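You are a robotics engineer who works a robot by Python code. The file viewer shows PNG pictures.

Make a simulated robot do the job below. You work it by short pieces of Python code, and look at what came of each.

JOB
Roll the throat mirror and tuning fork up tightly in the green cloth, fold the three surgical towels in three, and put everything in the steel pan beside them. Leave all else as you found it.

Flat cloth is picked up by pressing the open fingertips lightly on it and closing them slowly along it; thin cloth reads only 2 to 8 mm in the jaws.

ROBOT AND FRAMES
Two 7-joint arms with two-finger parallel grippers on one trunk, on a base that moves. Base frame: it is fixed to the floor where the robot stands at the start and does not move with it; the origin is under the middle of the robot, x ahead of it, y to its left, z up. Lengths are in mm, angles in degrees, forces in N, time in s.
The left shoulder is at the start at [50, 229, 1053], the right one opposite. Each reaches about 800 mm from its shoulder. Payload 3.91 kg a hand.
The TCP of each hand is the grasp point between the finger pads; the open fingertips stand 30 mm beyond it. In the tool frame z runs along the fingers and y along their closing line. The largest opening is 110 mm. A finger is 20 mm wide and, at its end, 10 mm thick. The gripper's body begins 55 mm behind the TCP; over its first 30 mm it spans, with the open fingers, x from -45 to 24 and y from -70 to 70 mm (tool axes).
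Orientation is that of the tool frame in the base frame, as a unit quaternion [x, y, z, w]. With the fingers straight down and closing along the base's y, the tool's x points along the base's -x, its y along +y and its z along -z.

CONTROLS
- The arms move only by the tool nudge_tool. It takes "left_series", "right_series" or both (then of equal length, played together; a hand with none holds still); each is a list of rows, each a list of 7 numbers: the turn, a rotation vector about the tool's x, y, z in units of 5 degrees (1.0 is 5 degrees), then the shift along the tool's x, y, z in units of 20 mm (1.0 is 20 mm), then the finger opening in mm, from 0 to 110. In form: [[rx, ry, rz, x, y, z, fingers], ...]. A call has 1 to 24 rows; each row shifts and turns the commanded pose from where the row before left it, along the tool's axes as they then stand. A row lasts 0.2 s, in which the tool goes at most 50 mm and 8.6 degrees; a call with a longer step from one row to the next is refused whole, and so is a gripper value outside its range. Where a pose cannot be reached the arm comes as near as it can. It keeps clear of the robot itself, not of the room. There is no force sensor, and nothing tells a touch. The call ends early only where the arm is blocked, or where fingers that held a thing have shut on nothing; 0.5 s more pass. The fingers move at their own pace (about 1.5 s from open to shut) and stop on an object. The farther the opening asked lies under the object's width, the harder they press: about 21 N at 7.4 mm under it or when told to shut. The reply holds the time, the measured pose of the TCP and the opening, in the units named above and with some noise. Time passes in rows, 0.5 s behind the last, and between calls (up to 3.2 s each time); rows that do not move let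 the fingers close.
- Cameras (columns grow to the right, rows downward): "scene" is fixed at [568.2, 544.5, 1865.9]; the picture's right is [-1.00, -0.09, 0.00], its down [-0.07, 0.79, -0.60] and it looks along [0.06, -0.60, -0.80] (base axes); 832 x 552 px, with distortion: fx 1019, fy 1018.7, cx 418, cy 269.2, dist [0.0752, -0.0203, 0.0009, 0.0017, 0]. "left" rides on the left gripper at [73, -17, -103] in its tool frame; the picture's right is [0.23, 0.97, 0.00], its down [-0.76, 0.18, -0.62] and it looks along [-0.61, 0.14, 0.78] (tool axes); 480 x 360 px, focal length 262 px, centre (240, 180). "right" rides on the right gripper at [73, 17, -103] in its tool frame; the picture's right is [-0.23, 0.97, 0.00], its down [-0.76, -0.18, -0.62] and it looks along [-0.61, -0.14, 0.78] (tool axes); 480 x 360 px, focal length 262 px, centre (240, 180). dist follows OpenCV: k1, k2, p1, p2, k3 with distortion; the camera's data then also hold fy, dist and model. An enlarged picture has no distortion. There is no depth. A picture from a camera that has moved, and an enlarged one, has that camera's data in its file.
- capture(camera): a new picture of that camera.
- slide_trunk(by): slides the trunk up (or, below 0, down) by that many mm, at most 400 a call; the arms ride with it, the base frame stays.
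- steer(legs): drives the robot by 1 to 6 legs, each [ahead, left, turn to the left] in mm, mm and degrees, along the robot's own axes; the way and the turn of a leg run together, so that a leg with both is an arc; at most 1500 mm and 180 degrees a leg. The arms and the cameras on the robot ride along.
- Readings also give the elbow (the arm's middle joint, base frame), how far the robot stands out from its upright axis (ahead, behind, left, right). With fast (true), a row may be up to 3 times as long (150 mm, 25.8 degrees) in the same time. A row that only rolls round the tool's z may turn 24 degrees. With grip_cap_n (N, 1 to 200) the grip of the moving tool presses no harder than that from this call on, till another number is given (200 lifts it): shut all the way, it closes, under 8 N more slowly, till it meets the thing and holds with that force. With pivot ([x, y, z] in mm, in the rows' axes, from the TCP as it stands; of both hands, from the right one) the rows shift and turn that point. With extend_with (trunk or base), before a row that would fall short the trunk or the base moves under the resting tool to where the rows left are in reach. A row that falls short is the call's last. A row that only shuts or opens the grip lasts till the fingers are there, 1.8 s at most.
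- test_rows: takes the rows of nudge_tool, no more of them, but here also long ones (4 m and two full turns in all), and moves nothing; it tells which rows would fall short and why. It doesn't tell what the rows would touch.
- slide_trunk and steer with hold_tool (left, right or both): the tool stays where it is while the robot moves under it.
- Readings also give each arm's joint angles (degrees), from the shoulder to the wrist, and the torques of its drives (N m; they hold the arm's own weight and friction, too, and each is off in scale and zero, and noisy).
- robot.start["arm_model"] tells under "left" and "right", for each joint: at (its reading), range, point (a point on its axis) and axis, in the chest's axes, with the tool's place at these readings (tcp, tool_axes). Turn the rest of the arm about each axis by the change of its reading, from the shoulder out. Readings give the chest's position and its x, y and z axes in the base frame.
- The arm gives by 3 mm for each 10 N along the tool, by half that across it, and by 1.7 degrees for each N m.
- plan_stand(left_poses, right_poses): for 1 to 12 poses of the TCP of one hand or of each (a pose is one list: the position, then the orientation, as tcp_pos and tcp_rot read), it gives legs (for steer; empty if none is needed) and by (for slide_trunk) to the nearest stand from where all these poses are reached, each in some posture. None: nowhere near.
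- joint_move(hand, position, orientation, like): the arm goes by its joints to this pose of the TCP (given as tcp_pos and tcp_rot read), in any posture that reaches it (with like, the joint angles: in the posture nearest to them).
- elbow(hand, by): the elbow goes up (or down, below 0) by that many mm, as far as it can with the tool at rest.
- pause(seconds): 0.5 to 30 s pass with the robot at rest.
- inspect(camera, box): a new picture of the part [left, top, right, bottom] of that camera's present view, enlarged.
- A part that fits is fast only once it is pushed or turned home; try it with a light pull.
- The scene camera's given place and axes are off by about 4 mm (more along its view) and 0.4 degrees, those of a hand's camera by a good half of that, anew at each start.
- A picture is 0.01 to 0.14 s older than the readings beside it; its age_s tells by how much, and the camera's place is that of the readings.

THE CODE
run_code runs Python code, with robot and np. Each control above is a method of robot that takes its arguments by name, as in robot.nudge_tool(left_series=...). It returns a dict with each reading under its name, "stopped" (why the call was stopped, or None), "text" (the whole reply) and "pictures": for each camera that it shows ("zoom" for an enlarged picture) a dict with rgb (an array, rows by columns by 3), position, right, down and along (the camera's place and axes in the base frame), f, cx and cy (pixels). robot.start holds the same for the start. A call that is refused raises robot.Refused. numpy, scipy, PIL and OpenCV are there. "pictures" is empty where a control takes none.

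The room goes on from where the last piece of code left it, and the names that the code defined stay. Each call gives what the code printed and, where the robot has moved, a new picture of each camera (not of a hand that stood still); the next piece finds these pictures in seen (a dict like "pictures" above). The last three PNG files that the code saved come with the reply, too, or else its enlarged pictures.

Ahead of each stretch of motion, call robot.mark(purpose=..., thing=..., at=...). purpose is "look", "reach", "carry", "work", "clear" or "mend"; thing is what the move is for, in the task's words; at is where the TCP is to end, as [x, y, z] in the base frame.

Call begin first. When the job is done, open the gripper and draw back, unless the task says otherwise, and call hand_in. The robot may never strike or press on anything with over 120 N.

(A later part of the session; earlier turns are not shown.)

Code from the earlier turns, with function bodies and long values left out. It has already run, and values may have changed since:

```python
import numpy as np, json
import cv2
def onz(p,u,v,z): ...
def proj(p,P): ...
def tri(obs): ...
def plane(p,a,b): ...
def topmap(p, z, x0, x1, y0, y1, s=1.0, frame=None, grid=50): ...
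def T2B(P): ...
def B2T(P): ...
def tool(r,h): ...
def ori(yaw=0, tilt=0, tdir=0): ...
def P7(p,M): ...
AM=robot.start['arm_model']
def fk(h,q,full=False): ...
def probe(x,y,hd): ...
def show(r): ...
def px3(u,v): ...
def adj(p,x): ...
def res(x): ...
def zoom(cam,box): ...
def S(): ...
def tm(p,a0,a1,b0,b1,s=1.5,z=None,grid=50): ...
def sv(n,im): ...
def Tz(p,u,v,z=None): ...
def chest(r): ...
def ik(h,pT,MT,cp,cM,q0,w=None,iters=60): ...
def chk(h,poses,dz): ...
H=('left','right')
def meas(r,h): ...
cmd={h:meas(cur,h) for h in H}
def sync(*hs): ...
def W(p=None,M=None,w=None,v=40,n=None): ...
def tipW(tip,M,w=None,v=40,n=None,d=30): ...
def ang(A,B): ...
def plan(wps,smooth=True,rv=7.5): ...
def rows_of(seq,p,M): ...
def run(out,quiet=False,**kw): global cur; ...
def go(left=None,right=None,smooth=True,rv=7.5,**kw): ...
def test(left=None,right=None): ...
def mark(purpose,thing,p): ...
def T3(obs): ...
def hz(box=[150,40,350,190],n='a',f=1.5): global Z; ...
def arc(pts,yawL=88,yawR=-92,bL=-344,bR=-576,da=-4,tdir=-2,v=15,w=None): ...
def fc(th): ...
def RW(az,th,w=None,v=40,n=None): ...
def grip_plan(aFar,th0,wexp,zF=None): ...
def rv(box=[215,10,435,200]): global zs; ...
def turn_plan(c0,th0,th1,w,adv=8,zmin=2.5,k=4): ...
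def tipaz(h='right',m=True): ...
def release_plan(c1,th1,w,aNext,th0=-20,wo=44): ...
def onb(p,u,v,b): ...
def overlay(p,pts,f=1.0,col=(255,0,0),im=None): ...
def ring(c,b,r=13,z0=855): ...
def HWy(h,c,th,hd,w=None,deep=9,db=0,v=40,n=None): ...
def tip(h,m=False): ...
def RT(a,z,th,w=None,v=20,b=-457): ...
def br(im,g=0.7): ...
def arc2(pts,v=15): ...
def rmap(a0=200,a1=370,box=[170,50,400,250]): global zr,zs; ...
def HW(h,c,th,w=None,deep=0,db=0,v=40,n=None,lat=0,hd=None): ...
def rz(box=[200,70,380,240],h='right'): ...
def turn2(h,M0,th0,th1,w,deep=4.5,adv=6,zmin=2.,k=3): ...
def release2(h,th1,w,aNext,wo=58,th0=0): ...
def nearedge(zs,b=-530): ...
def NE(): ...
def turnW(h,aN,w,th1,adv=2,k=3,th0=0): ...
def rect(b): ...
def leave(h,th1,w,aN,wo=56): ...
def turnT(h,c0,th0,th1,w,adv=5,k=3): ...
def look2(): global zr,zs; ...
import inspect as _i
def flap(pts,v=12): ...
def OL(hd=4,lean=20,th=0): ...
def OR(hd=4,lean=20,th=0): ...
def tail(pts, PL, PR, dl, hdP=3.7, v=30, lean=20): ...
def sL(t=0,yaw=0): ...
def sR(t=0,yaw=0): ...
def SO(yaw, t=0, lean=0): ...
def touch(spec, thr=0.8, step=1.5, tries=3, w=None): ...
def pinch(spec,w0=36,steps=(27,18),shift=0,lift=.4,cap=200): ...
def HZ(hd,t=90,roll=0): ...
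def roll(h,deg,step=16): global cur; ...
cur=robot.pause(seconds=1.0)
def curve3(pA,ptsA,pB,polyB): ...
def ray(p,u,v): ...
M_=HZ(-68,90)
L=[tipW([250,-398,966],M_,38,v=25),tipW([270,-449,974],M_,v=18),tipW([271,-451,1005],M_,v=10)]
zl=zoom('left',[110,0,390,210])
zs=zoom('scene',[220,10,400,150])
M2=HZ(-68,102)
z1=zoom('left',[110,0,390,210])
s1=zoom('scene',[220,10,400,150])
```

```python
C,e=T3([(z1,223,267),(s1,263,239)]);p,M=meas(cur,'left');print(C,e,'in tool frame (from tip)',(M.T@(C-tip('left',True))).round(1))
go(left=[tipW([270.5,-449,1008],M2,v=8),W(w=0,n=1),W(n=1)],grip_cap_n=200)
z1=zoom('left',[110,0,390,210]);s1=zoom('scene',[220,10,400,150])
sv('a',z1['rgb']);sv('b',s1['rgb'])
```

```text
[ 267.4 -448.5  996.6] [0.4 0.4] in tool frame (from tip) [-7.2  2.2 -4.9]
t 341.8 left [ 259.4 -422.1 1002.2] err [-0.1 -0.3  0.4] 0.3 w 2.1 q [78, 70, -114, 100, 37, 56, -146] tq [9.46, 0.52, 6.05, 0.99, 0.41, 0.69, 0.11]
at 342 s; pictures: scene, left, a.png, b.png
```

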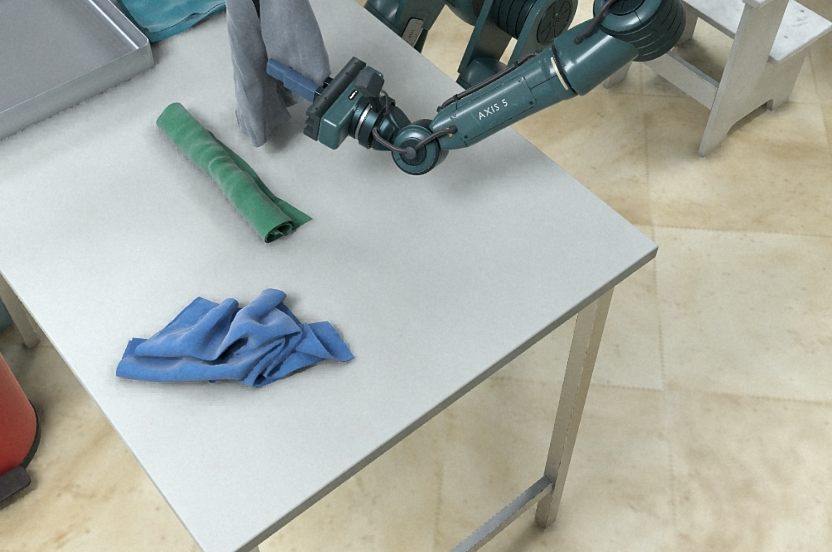

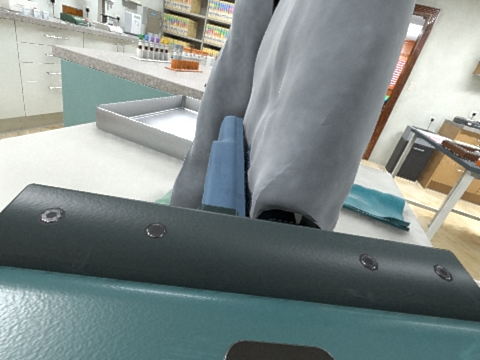

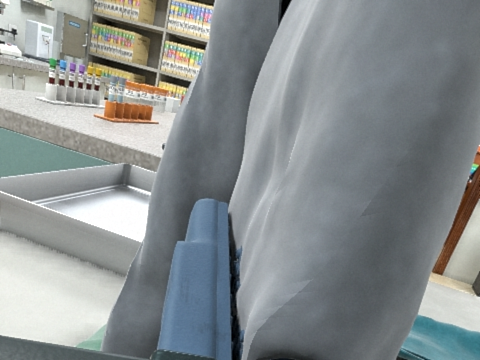

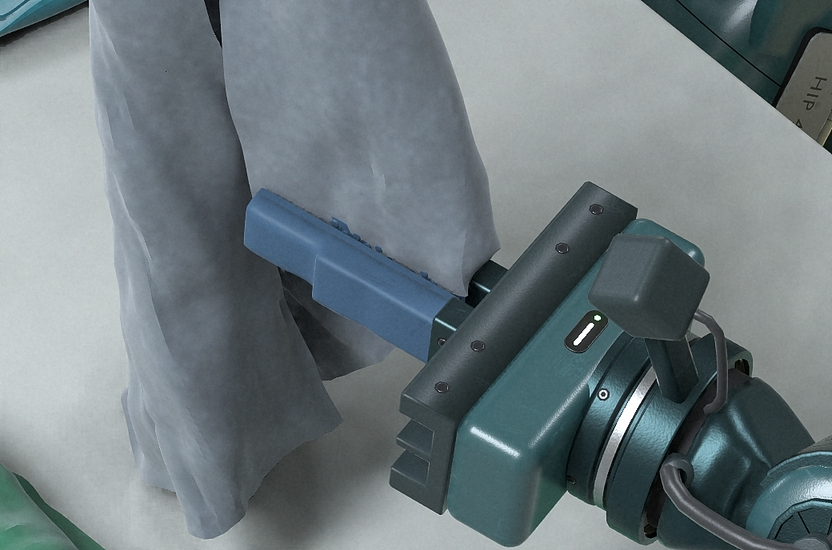

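```python
mark('work','grey towel',[260,-422,1002])
c0={h:cmd[h] for h in H}
cur=robot.steer(legs=[[-130,0,0]],hold_tool='both');sync();show(cur)
def RR(yaw,t,td=0): return ori(yaw,t,td)
L=[tipW([272,-425,1075],ori(105,85,-50),v=25),tipW([275,-420,1170],ori(95,68,-22),v=30),tipW([280,-452,1245],ori(90,58,0),v=25)]
Rr=[tipW([255,-520,1250],ori(135,50,25),v=25),tipW([265,-605,1258],ori(118,48,15),v=30),tipW([272,-668,1250],ori(105,45,8),v=25)]
test(L,Rr)
```

```text
t 345.1 stopped None
left [ 261.2 -422.  1001.6] z-axis [ 0.36 -0.91  0.21] x-axis [-0.08  0.2   0.98] w 2.1 q [79.4, 48.7, -113.3, 66.6, 40.3, 64.8, -133.6]
right [ 230.4 -482.7 1243.8] z-axis [ 0.68  0.39 -0.62] x-axis [ 0.73 -0.47  0.5 ] w 2.9 q [124.5, -3.2, -100.0, 68.6, -91.4, 54.2, 101.0]
base [-323.2 -634.8] 44.6 chest z 1164.4
every row is in reach
at 345 s; pictures: scene
```

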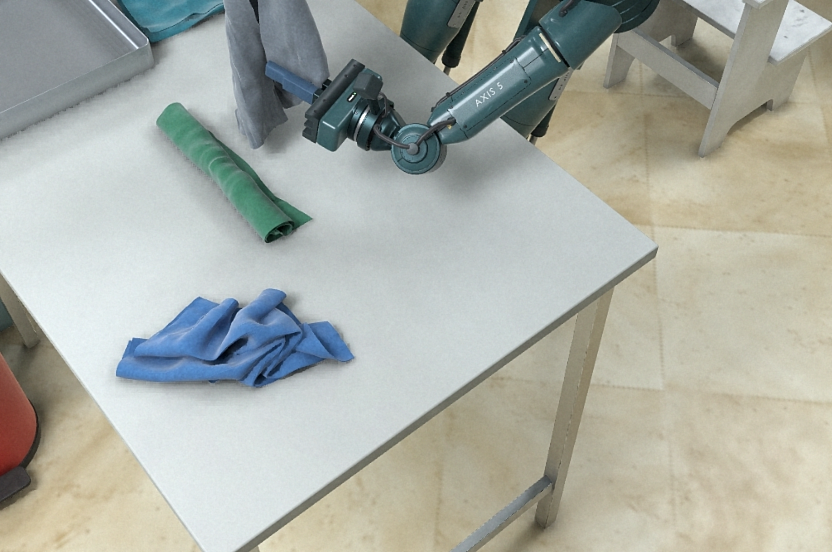

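```python
mark('work','grey towel',[255,-452,1261])
go(left=L,right=Rr)
cur=robot.pause(seconds=1.0)
zs=zoom('scene',[100,0,420,210]);sv('b',zs['rgb'])
hz([0,0,480,300])
```

```text
t 351.4 left [ 255.1 -453.7 1261. ] err [ 0.6 -1.7  0.1] 0.3 w 2.1 q [100, 40, -66, 101, -126, 87, -36] tq [13.75, -1.78, 6.13, -0.93, -0.8, -0.71, 0.11]
t 351.4 right [ 250.8 -672.4 1271.5] err [-0.2 -1.4  0.3] 0.1 w 2.7 q [131, 17, -104, 79, -88, 69, 139] tq [12.62, 1.39, 4.37, -3.52, -0.79, -0.27, 0.06]
at 353 s; pictures: scene, right, left, b.png, a.png
```

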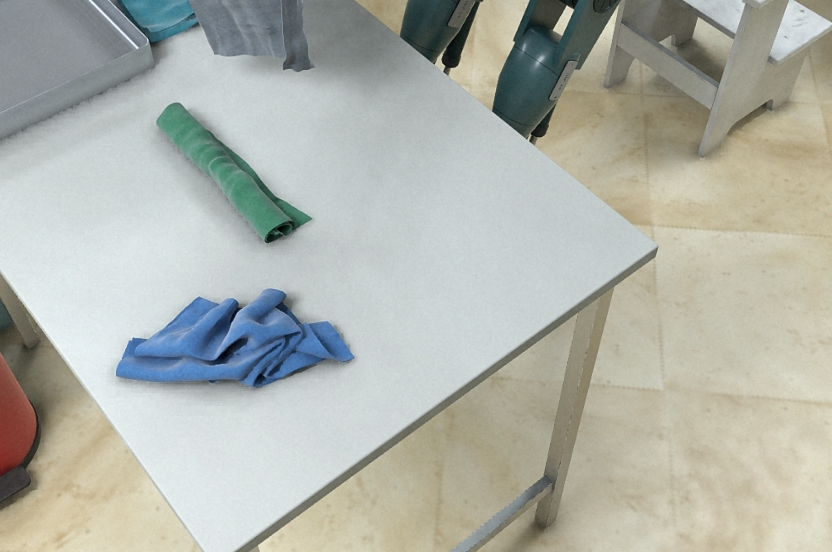

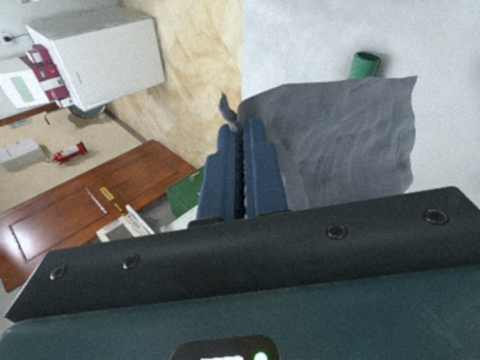

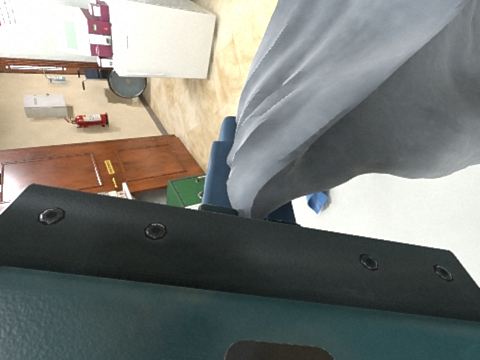

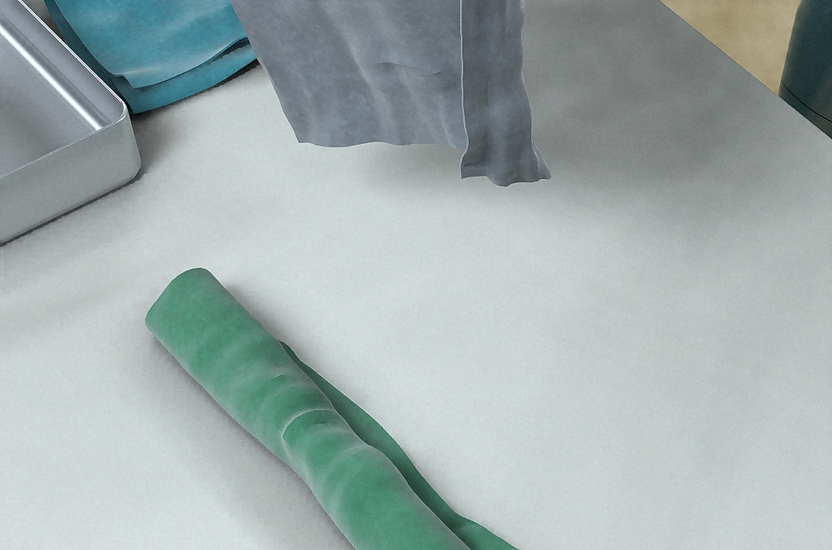

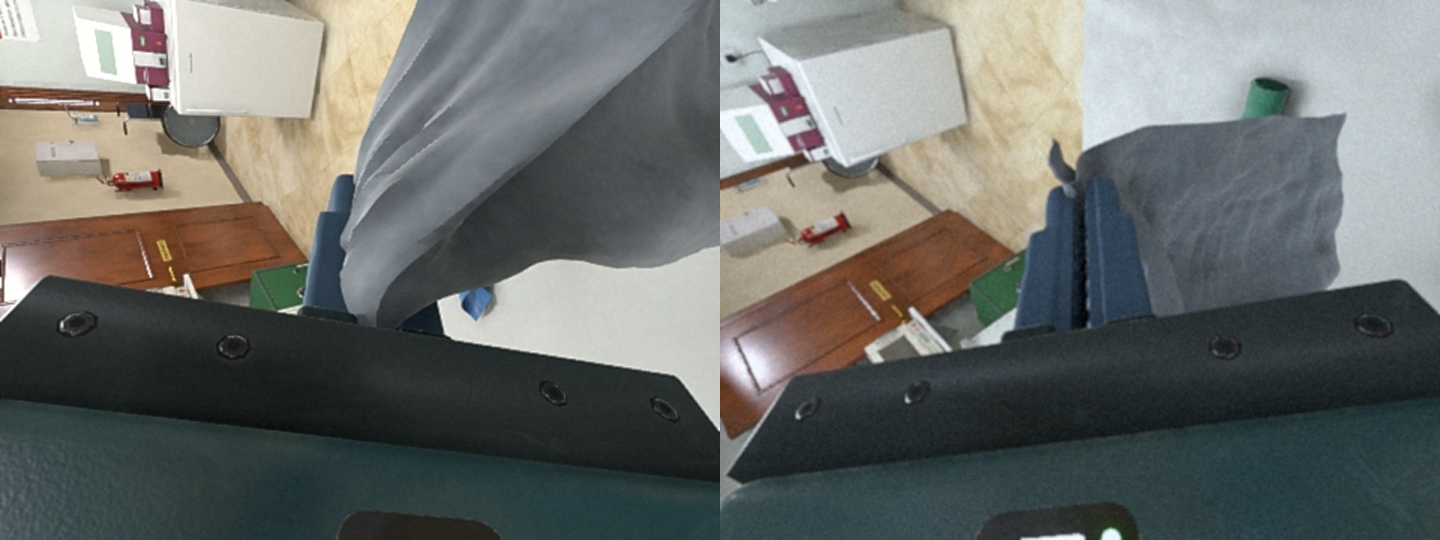

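```python
import inspect as _i
s=S();sv('a',cv2.resize(s['rgb'],None,fx=1.5,fy=1.5,interpolation=cv2.INTER_CUBIC))
pl=robot.capture(camera='left')['pictures']['left'];pr=robot.capture(camera='right')['pictures']['right']
sv('b',np.hstack([cv2.resize(x['rgb'],None,fx=1.5,fy=1.5) for x in(pl,pr)]))
show(cur);print(tip('left'),tip('right'))
```

```text
t 352.4 stopped None
left [ 255.  -453.7 1261.2] z-axis [ 0.85  0.01 -0.53] x-axis [ 0. -1. -0.] w 2.1 q [100.2, 40.5, -66.1, 100.7, -126.3, 87.1, -36.2]
right [ 250.9 -672.2 1271.4] z-axis [ 0.7   0.1  -0.71] x-axis [ 0.23 -0.97  0.09] w 2.7 q [131.1, 16.7, -104.4, 79.3, -87.6, 68.8, 139.0]
base [-323.3 -634.7] 44.6 chest z 1164.3
[ 280. -452. 1245.] [ 272. -668. 1250.]
at 353 s; pictures: a.png, b.png
```

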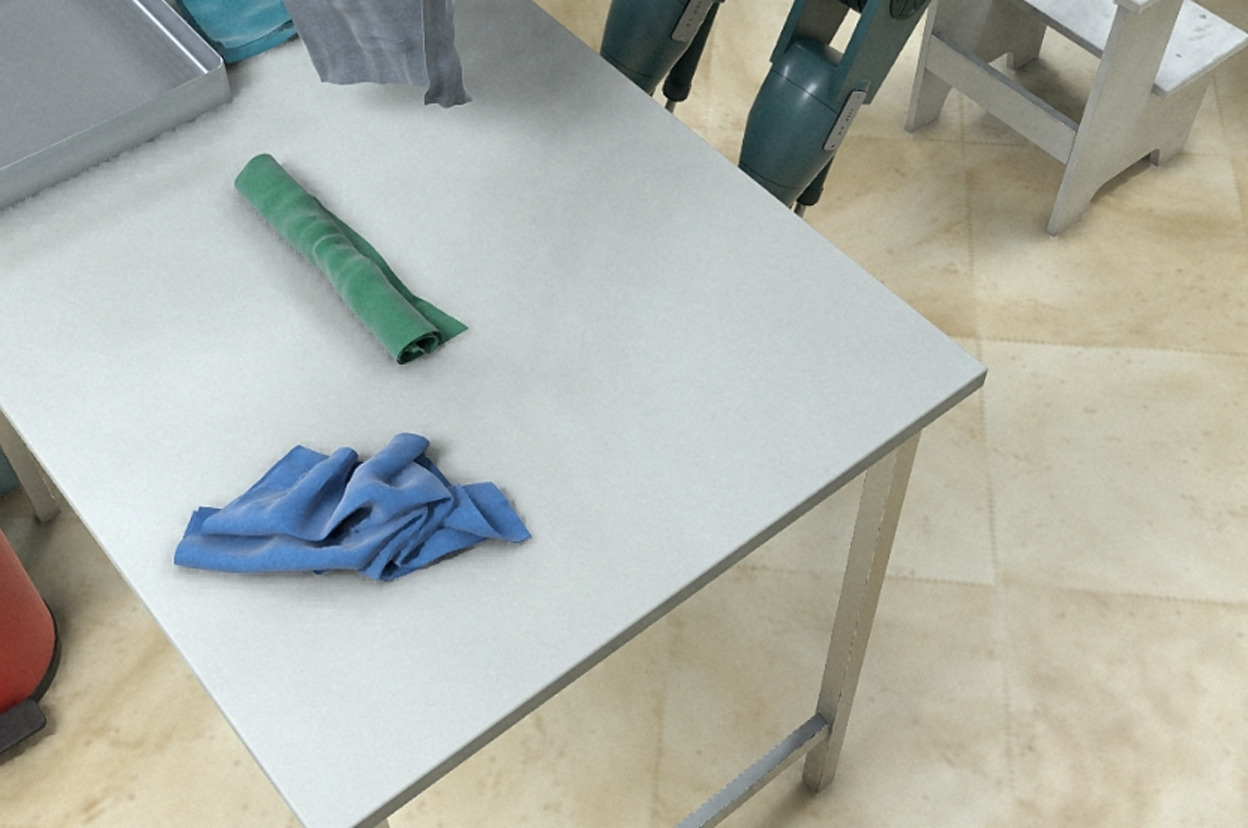

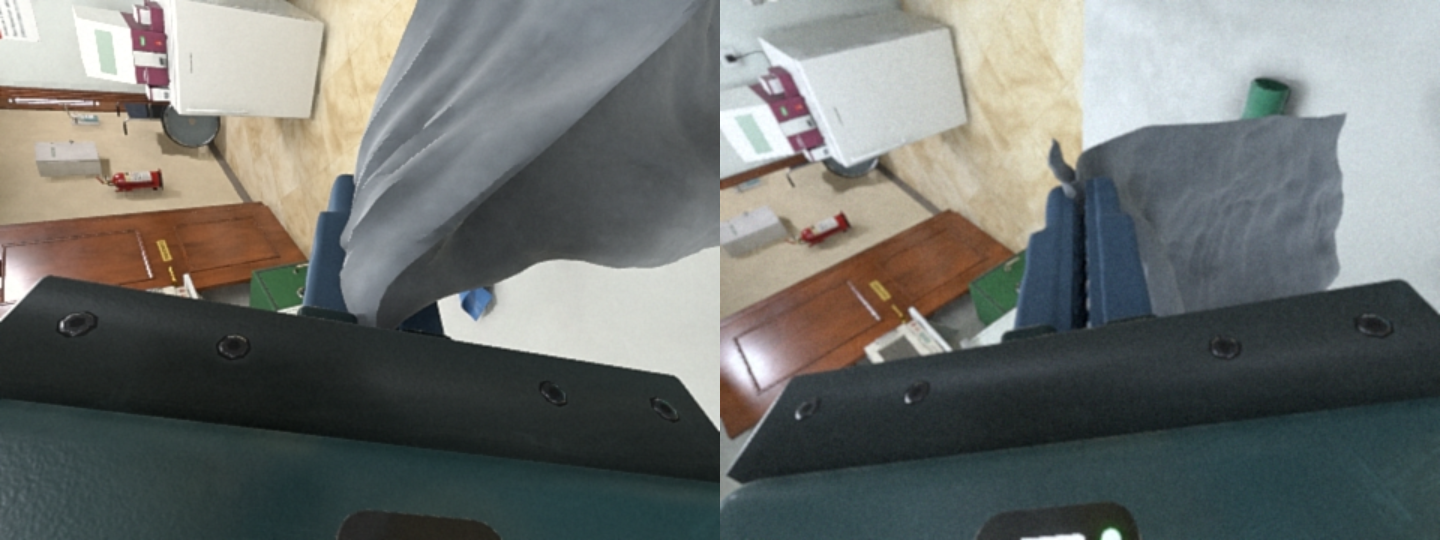

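```python
zs=zoom('scene',[170,0,340,113]);sv('a',zs['rgb'])
zr=zoom('right',[220,40,440,205]);sv('b',cv2.resize(zr['rgb'],None,fx=2,fy=2,interpolation=cv2.INTER_CUBIC))
sv('c',cv2.resize(pl['rgb'],None,fx=2,fy=2,interpolation=cv2.INTER_CUBIC))
print(zs['rgb'].shape,zr['rgb'].shape)
```

```text
(550, 832, 3) (360, 480, 3)
at 353 s; pictures: a.png, b.png, c.png
```

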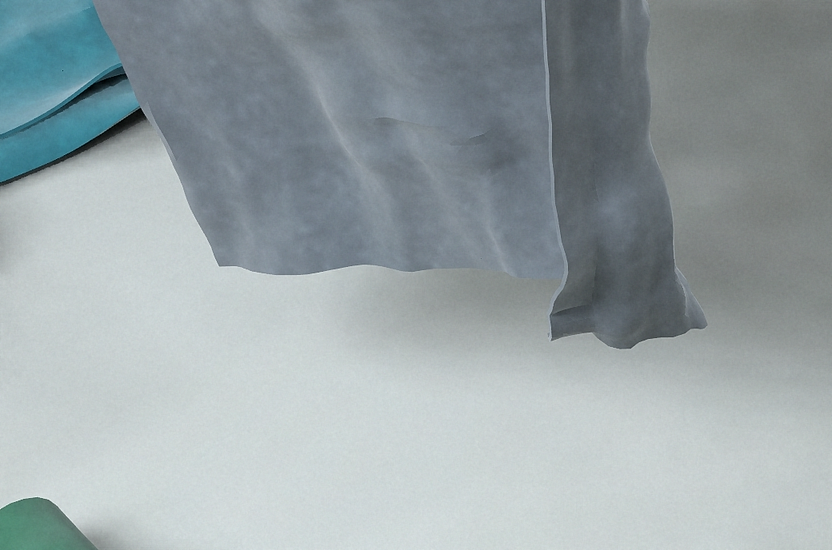

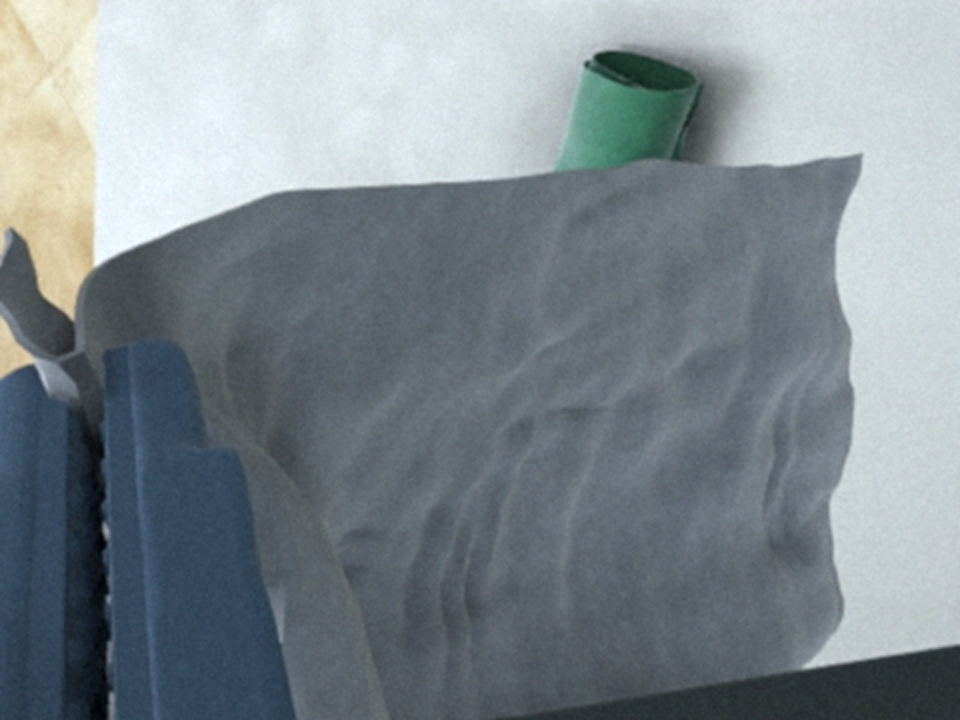

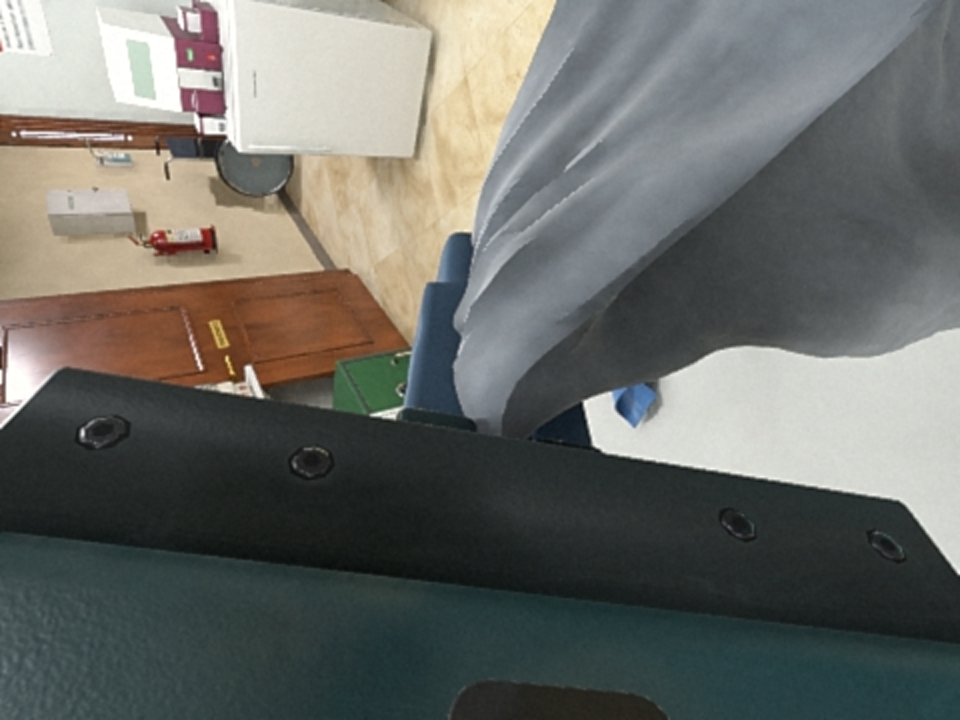

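```python
print(T3([(zs,220,266),(zr,431,77)]))
for z in (880,900,920):
    print(z,[Tz(zs,u,v,z)[:2].round().tolist() for u,v in [(220,266),(370,265),(540,279),(680,272),(707,324),(630,348),(551,340)]])
print([Tz(zr,u,v,900)[:2].round().tolist() for u,v in [(431,77),(417,120),(426,200),(415,255),(421,305),(403,333)]])
for u,v in [(862,154)]: pass
print(B2T(zr['position']),B2T(pl['position']))
```

```text
(array([ 262.1, -607.7,  916.3]), array([0.5, 0.5]))
880 [[244.0, -648.0], [209.0, -619.0], [174.0, -581.0], [140.0, -557.0], [148.0, -533.0], [171.0, -539.0], [187.0, -557.0]]
900 [[254.0, -626.0], [220.0, -598.0], [186.0, -561.0], [153.0, -537.0], [160.0, -514.0], [183.0, -520.0], [199.0, -537.0]]
920 [[265.0, -604.0], [231.0, -577.0], [198.0, -540.0], [165.0, -517.0], [172.0, -494.0], [195.0, -500.0], [210.0, -517.0]]
[[265.0, -602.0], [261.0, -573.0], [233.0, -522.0], [221.0, -478.0], [200.0, -440.0], [200.0, -407.0]]
[ 182.92852429 -754.97791027 1338.6       ] [ 177.4130914  -527.00668402 1330.2       ]
at 353 s; pictures: none, as the robot has not moved
```

```python
L=[tipW([322,-464,1192],ori(90,68,0)),tipW([300,-464,1100],ori(90,65,0)),tipW([200,-462,990],ori(90,58,0)),tipW([120,-460,920],ori(90,50,0)),tipW([175,-452,875],ori(90,45,0))]
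Rr=[tipW([286,-668,1240],ori(105,45,8)),tipW([265,-668,1150],ori(105,45,8)),tipW([160,-668,1040],ori(105,40,8)),tipW([80,-668,970],ori(105,35,8)),tipW([160,-668,875],ori(105,40,8))]
test(L,Rr)
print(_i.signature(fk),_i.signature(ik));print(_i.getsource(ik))
```

```text
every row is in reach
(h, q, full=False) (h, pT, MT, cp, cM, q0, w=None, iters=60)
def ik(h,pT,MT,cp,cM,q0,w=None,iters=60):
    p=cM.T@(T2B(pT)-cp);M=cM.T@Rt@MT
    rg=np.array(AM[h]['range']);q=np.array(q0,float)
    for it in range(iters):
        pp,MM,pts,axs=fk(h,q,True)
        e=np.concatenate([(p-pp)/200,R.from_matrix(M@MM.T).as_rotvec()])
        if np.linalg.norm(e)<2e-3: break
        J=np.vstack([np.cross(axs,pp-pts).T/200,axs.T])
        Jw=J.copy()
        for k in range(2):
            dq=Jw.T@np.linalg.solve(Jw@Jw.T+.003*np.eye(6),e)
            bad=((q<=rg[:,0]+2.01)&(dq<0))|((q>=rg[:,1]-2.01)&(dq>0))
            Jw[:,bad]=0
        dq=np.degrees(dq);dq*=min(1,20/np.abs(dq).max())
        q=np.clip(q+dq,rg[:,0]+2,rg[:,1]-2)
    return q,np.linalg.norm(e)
at 353 s; pictures: scene
```

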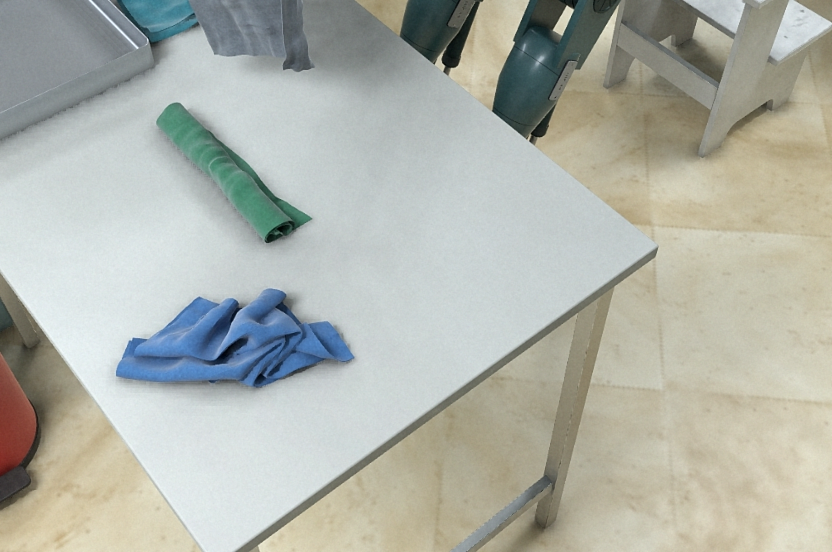

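```python
mark('carry','grey surgical towel',[296,-464,1200])
go(left=[tipW([322,-464,1186],ori(90,68,0),v=16)],right=[tipW([288,-668,1238],ori(105,45,8),v=16)])
zs=zoom('scene',[150,0,350,133]);sv('a',zs['rgb'])
zr=zoom('right',[200,20,460,215]);sv('b',cv2.resize(zr['rgb'],None,fx=2,fy=2,interpolation=cv2.INTER_CUBIC))
```

```text
t 354.2 left [ 293.5 -465.8 1196.3] err [-0.7 -1.8 -0.9] 0.3 w 2.1 q [90, 41, -71, 103, -145, 74, -28] tq [14.64, -1.06, 6.98, -0.57, -0.81, -0.59, 0.12]
t 354.2 right [ 267.1 -672.  1259.2] err [ 0.1 -1.  -0. ] 0.3 w 2.7 q [129, 16, -105, 77, -89, 67, 138] tq [13.21, 0.66, 4.2, -3.38, -0.78, -0.26, 0.12]
at 355 s; pictures: scene, right, left, a.png, b.png
```

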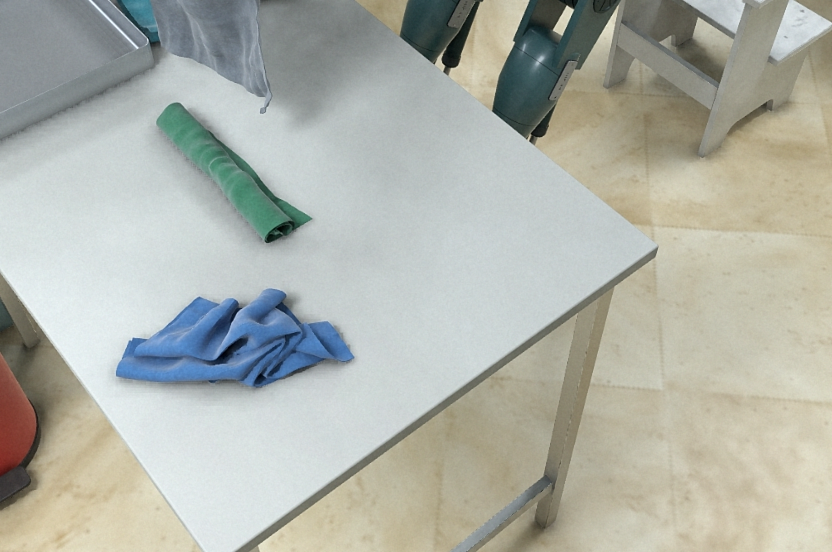

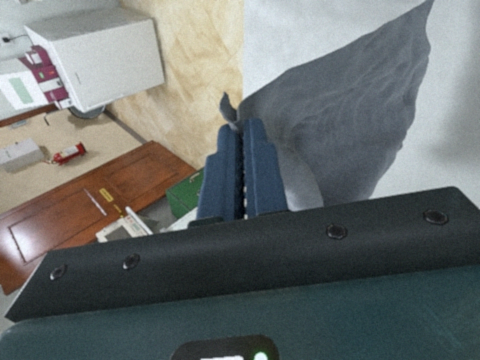

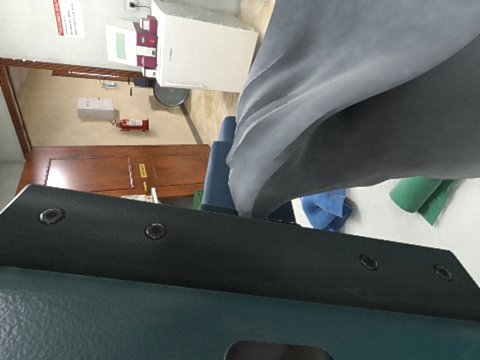

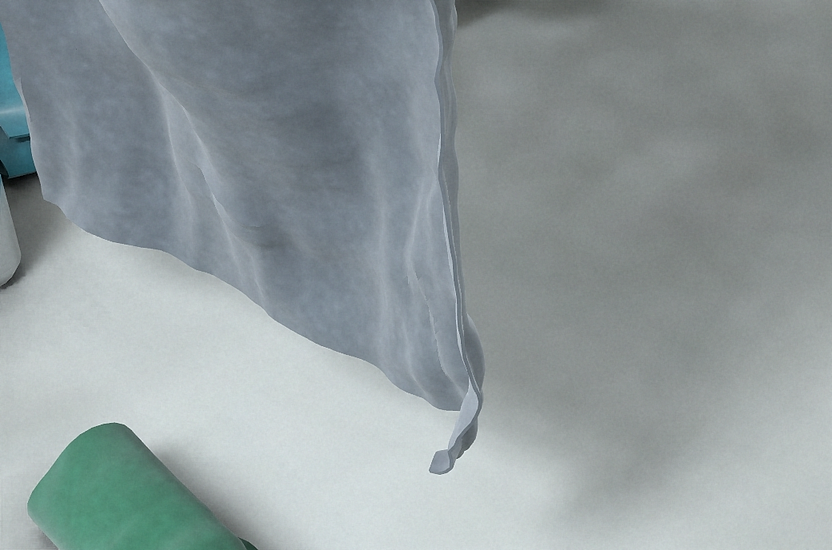

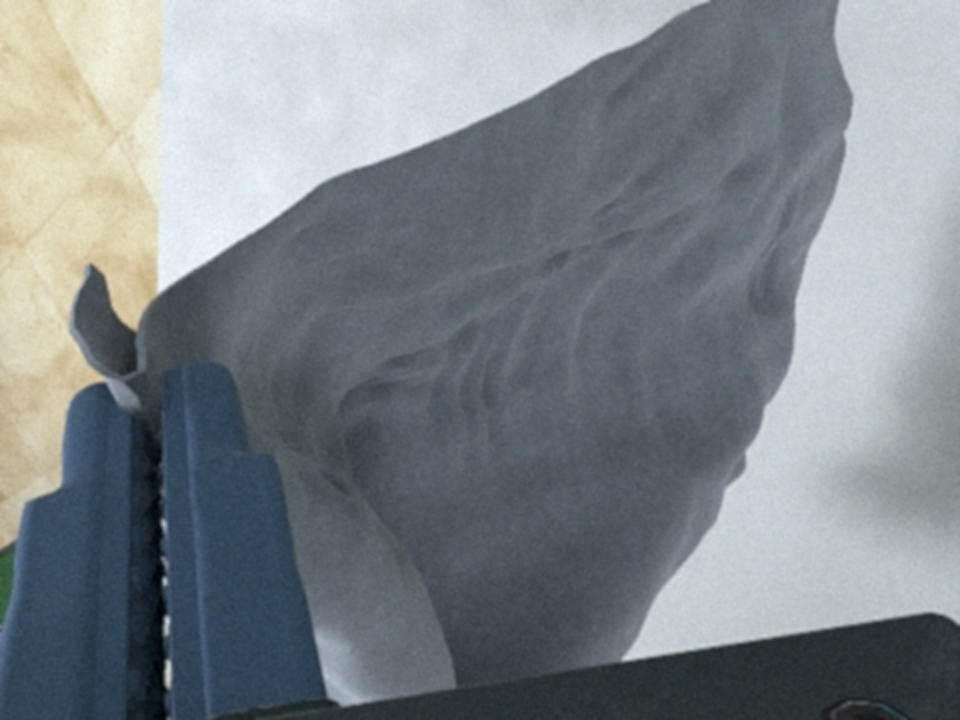

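```python
zs=zoom('scene',[130,0,350,146]);sv('a',zs['rgb'])
zr=zoom('right',[200,0,480,210]);sv('b',cv2.resize(zr['rgb'],None,fx=2,fy=2,interpolation=cv2.INTER_CUBIC))
pl=robot.capture(camera='left')['pictures']['left'];sv('c',cv2.resize(pl['rgb'],None,fx=2,fy=2,interpolation=cv2.INTER_CUBIC))
```

```text
at 355 s; pictures: a.png, b.png, c.png
```

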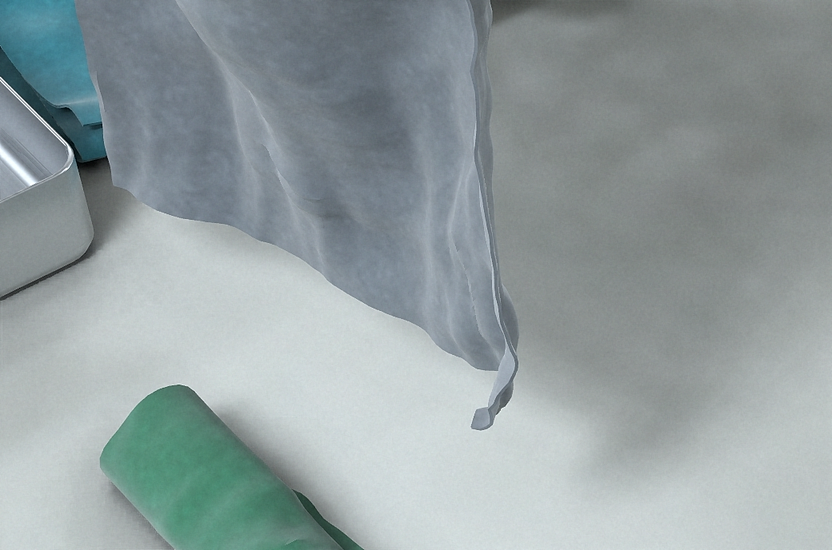

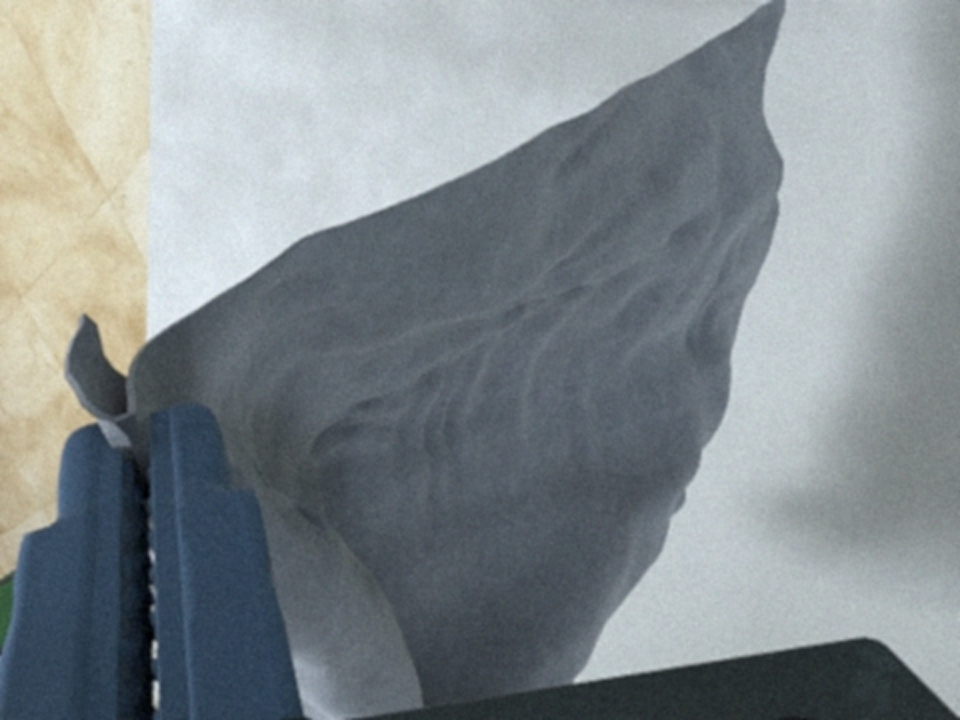

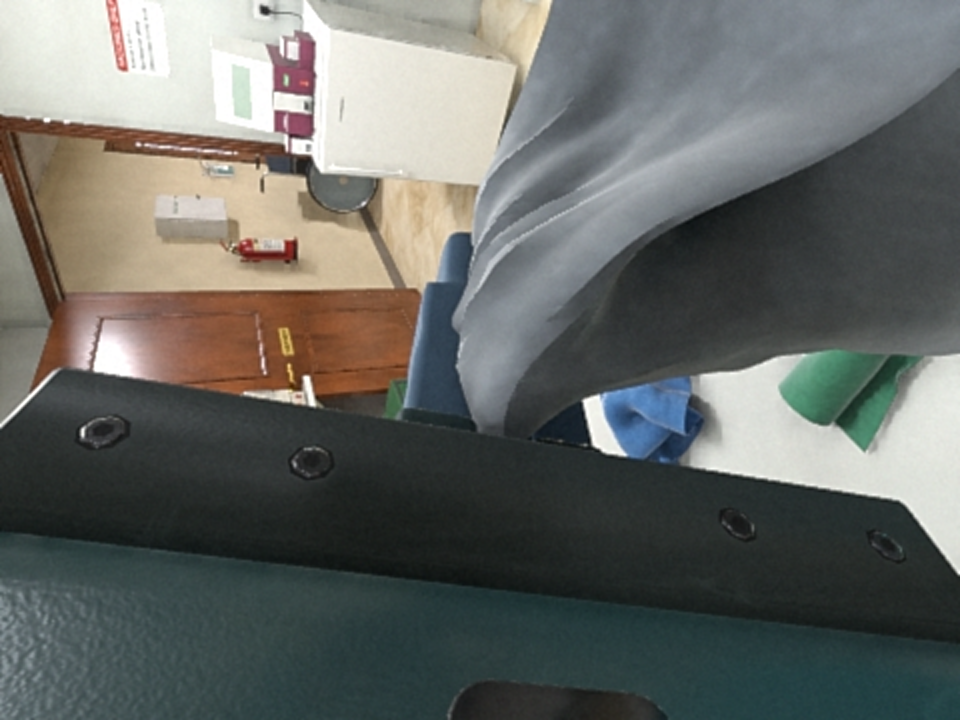

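```python
print(T3([(zs,113,185),(zr,391,0)]))
for z in (880,895,910):
    print(z,[Tz(zs,u,v,z)[:2].round().tolist() for u,v in [(113,185),(230,225),(350,295),(490,370),(505,400),(480,430)]])
    print('  r',[Tz(zr,u,v,z)[:2].round().tolist() for u,v in [(391,0),(391,90),(365,170),(340,255),(305,305),(290,340)]])
```

```text
(array([ 305.2, -689.6,  896.6]), array([1.3, 1.3]))
880 [[299.0, -710.0], [276.0, -660.0], [263.0, -597.0], [246.0, -529.0], [251.0, -512.0], [267.0, -505.0]]
  r [[308.0, -686.0], [282.0, -630.0], [273.0, -565.0], [260.0, -478.0], [268.0, -404.0], [265.0, -347.0]]
895 [[306.0, -692.0], [284.0, -644.0], [271.0, -582.0], [254.0, -515.0], [259.0, -498.0], [274.0, -491.0]]
  r [[304.0, -689.0], [279.0, -634.0], [271.0, -571.0], [258.0, -488.0], [265.0, -416.0], [263.0, -360.0]]
910 [[313.0, -675.0], [291.0, -627.0], [278.0, -566.0], [262.0, -500.0], [266.0, -484.0], [282.0, -477.0]]
  r [[301.0, -691.0], [276.0, -638.0], [268.0, -578.0], [256.0, -497.0], [263.0, -427.0], [261.0, -374.0]]
at 355 s; pictures: none, as the robot has not moved
```

```python
ML=ori(90,68,0);MR=ori(105,45,8)
l0=np.array([322,-464,1186.]);r0=np.array([288,-668,1238.])
ds=[([12,38,-22],[8,38,-18]),([2,34,-52],[-2,34,-44]),([-35,18,-85],[-39,18,-77]),([-80,8,-125],[-84,8,-117])]
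mark('carry','grey surgical towel',l0+ds[-1][0]-30*ML[:,2])
go(left=[tipW(l0+d[0],ML,v=14) for d in ds],right=[tipW(r0+d[1],MR,v=14) for d in ds])
zs=zoom('scene',[130,0,400,180]);sv('a',zs['rgb'])
```

```text
t 359.5 left [ 213.7 -457.9 1072. ] err [-0.5 -1.9 -0.2] 0.3 w 2.1 q [74, 51, -77, 125, -163, 77, -13] tq [11.92, -0.26, 6.4, 0.61, -0.98, -0.31, 0.12]
t 359.5 right [ 182.7 -663.1 1142.1] err [-0.3 -0.2 -0.1] 0.2 w 2.7 q [128, 21, -112, 108, -104, 63, 168] tq [11.08, 0.0, 4.47, -3.89, -0.82, 0.16, 0.1]
at 360 s; pictures: scene, right, left, a.png
```

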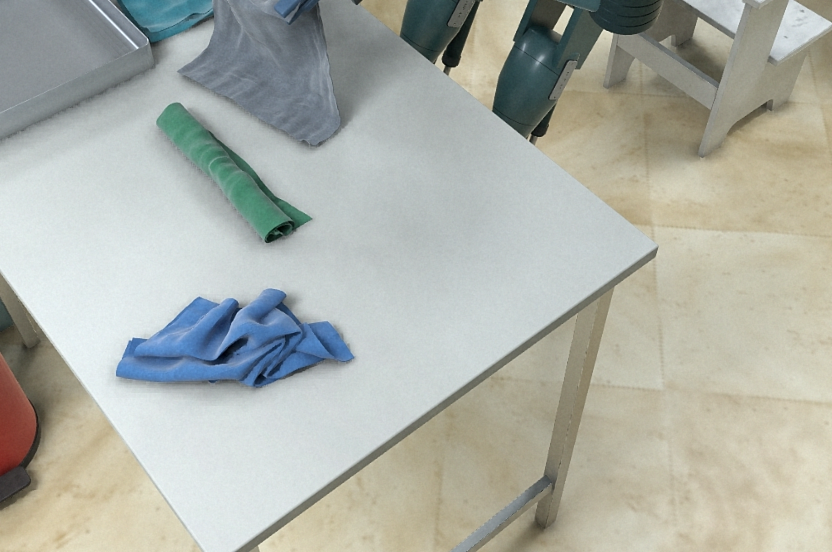

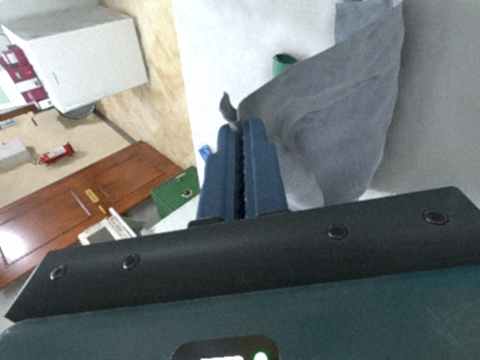

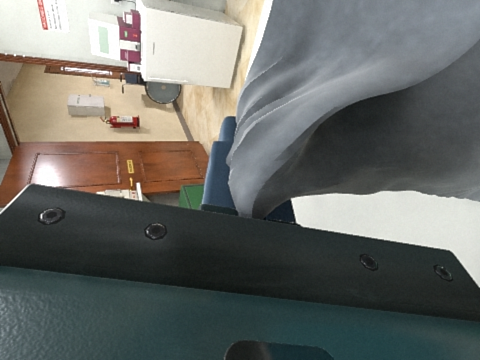

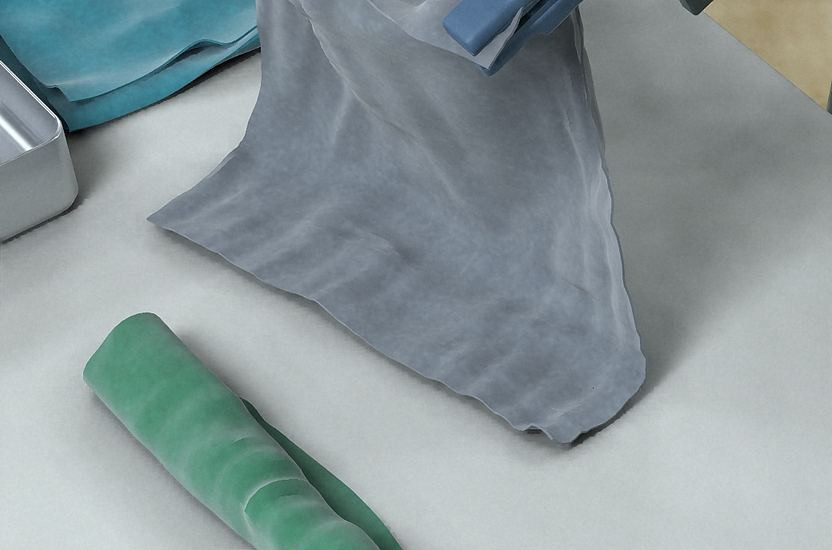

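```python
print([Tz(zs,u,v,857)[:2].round().tolist() for u,v in [(147,219),(240,147),(315,300),(520,430),(570,444),(620,410),(645,370)]])
z2=zoom('scene',[270,95,360,155]);sv('a',z2['rgb'])
print(tip('left'),tip('right'))
```

```text
[[294.0, -676.0], [232.0, -692.0], [264.0, -577.0], [241.0, -446.0], [229.0, -425.0], [199.0, -427.0], [174.0, -441.0]]
[ 242. -456. 1061.] [ 204. -660. 1121.]
at 360 s; pictures: a.png
```

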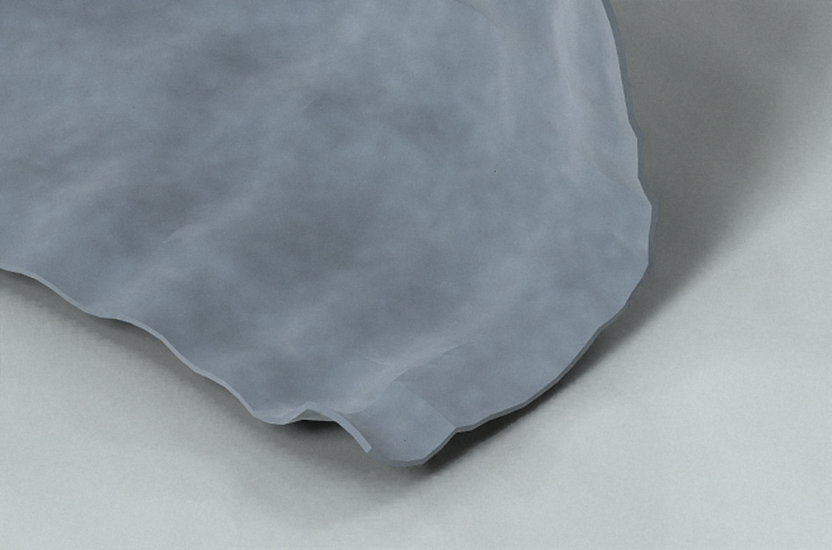

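```python
Lw=[([152,-462,987],ori(95,62,5)),([89,-470,921],ori(98,55,8)),([40,-477,874],ori(99,47,9))]
Rw=[([140,-668,1062],ori(115,38,12)),([80,-676,1002],ori(122,30,14)),([28,-684,950],ori(126,22,14))]
Lw2=[([62,-474,875],ori(99,47,9)),([86,-468,873],ori(99,46,9)),([104,-464,869],ori(99,45,9))]
Rw2=[([48,-683,938],ori(122,25,14)),([90,-682,905],ori(116,30,14)),([128,-684,872],ori(110,35,12))]
test([tipW(*x) for x in Lw+Lw2],[tipW(*x) for x in Rw+Rw2])
print(AM['left']['range'],AM['right']['range'])
cp=np.array(cur['chest position']);print([k for k in cur.keys()])
for a,b in zip(Lw+Lw2,Rw+Rw2): print(round(np.linalg.norm(np.array(a[0])-b[0])))
```

```text
every row is in reach
[[-66.0, 170.0], [-23.0, 147.0], [-147.0, 147.0], [2.0, 144.0], [-164.0, 164.0], [-115.0, 115.0], [-172.0, 172.0]] [[-66.0, 170.0], [-23.0, 147.0], [-147.0, 147.0], [2.0, 144.0], [-164.0, 164.0], [-115.0, 115.0], [-172.0, 172.0]]
['stopped', 'text', 't', 'left_tcp_pos', 'left_tcp_rot', 'left_width', 'left_joint angles', 'left_joint torques', 'left_elbow', 'right_tcp_pos', 'right_tcp_rot', 'right_width', 'right_joint angles', 'right_joint torques', 'right_elbow', "left joints allow a turn about the tool's z of", "right joints allow a turn about the tool's z of", 'trunk travel left (down, up)', 'robot x, y, heading', 'stands out', 'chest position', 'chest axes', 'pictures']
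220
222
221
219
216
221
at 360 s; pictures: scene
```

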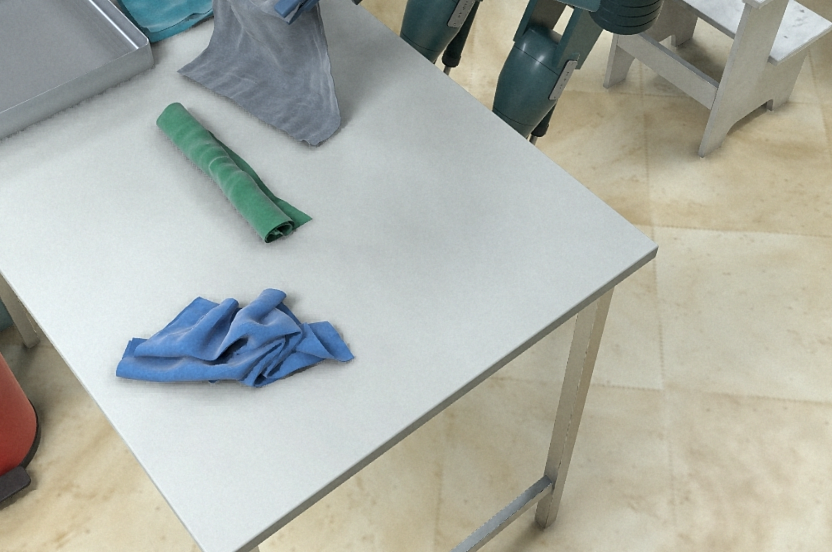

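```python
mark('work','grey surgical towel',np.array(Lw[-1][0])-30*Lw[-1][1][:,2])
go(left=[tipW(*x,v=22) for x in Lw],right=[tipW(*x,v=22) for x in Rw])
zs=zoom('scene',[160,0,460,200]);sv('a',zs['rgb'])
```

```text
t 363.3 left [  17.6 -481.9  895.1] err [-0.7 -1.5  0.6] 0.2 w 2.1 q [85, 36, -125, 144, -163, 100, 37] tq [9.04, -1.09, 4.26, 1.99, -0.5, 0.41, 0.18]
t 363.3 right [  16.3 -686.7  978.3] err [-0.8  0.   0.5] 0.2 w 2.7 q [120, 21, -119, 133, -104, 61, 169] tq [10.32, 0.06, 3.95, -1.37, -0.48, 0.27, 0.05]
at 363 s; pictures: scene, right, left, a.png
```

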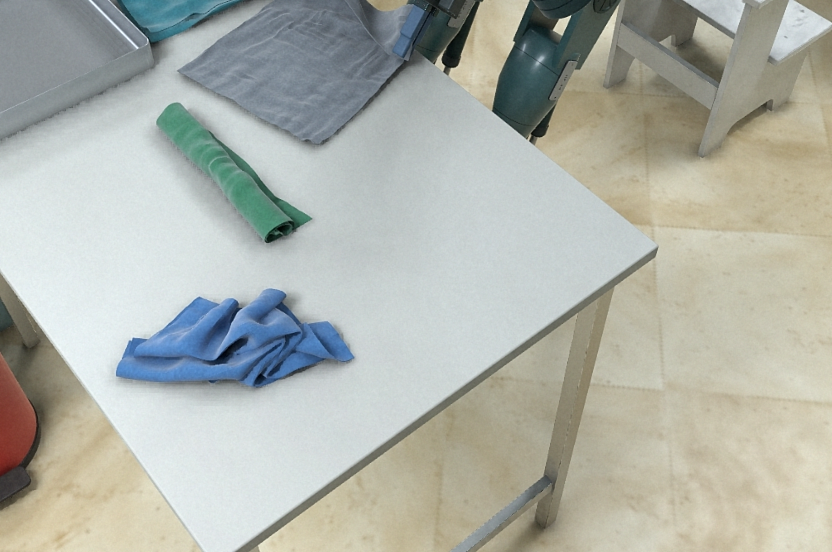

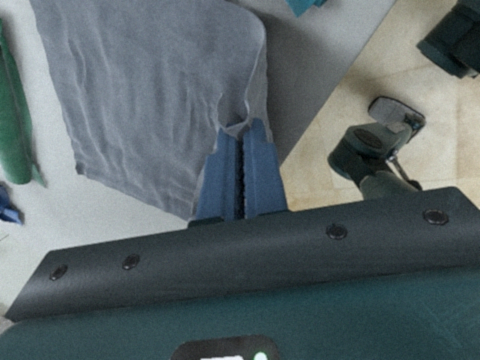

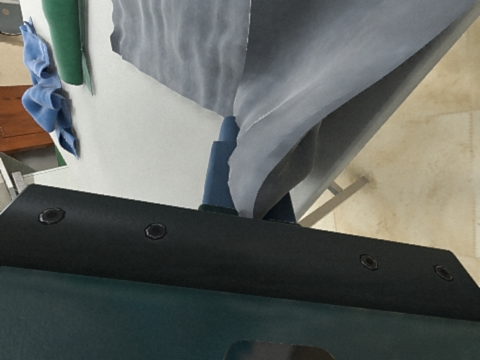

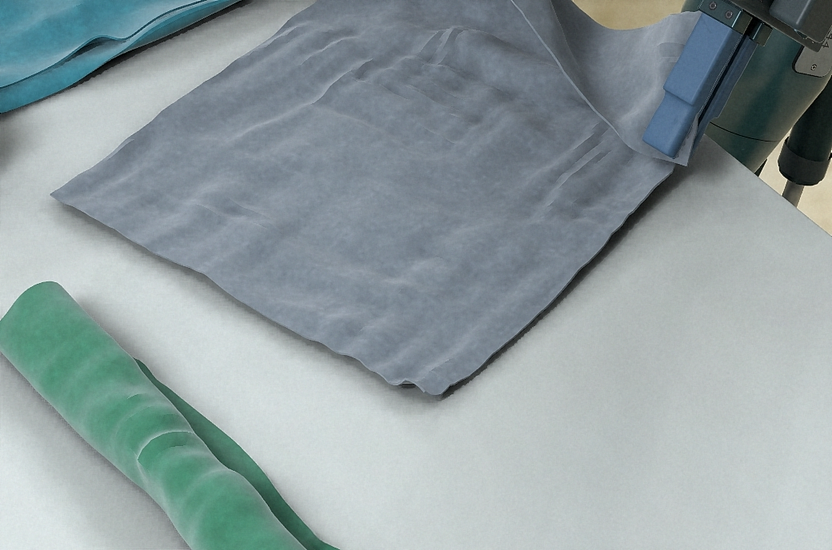

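```python
print([Tz(zs,u,v,856)[:2].round().tolist() for u,v in [(51,194),(150,115),(305,8),(200,272),(440,396),(550,300),(672,172)]])
print([Tz(zs,u,v,874)[:2].round().tolist() for u,v in [(687,165),(660,155)]])
s=S();pr=robot.capture(camera='right')['pictures']['right'];pl=robot.capture(camera='left')['pictures']['left']
sv('a',np.hstack([tm(s,-50,340,-790,-380,1.5),tm(pr,-50,340,-790,-380,1.5)]))
z2=zoom('scene',[350,0,470,80]);sv('b',z2['rgb'])
```

```text
[[292.0, -679.0], [216.0, -700.0], [98.0, -721.0], [265.0, -578.0], [223.0, -425.0], [138.0, -444.0], [27.0, -480.0]]
[[31.0, -463.0], [37.0, -478.0]]
at 363 s; pictures: a.png, b.png
```

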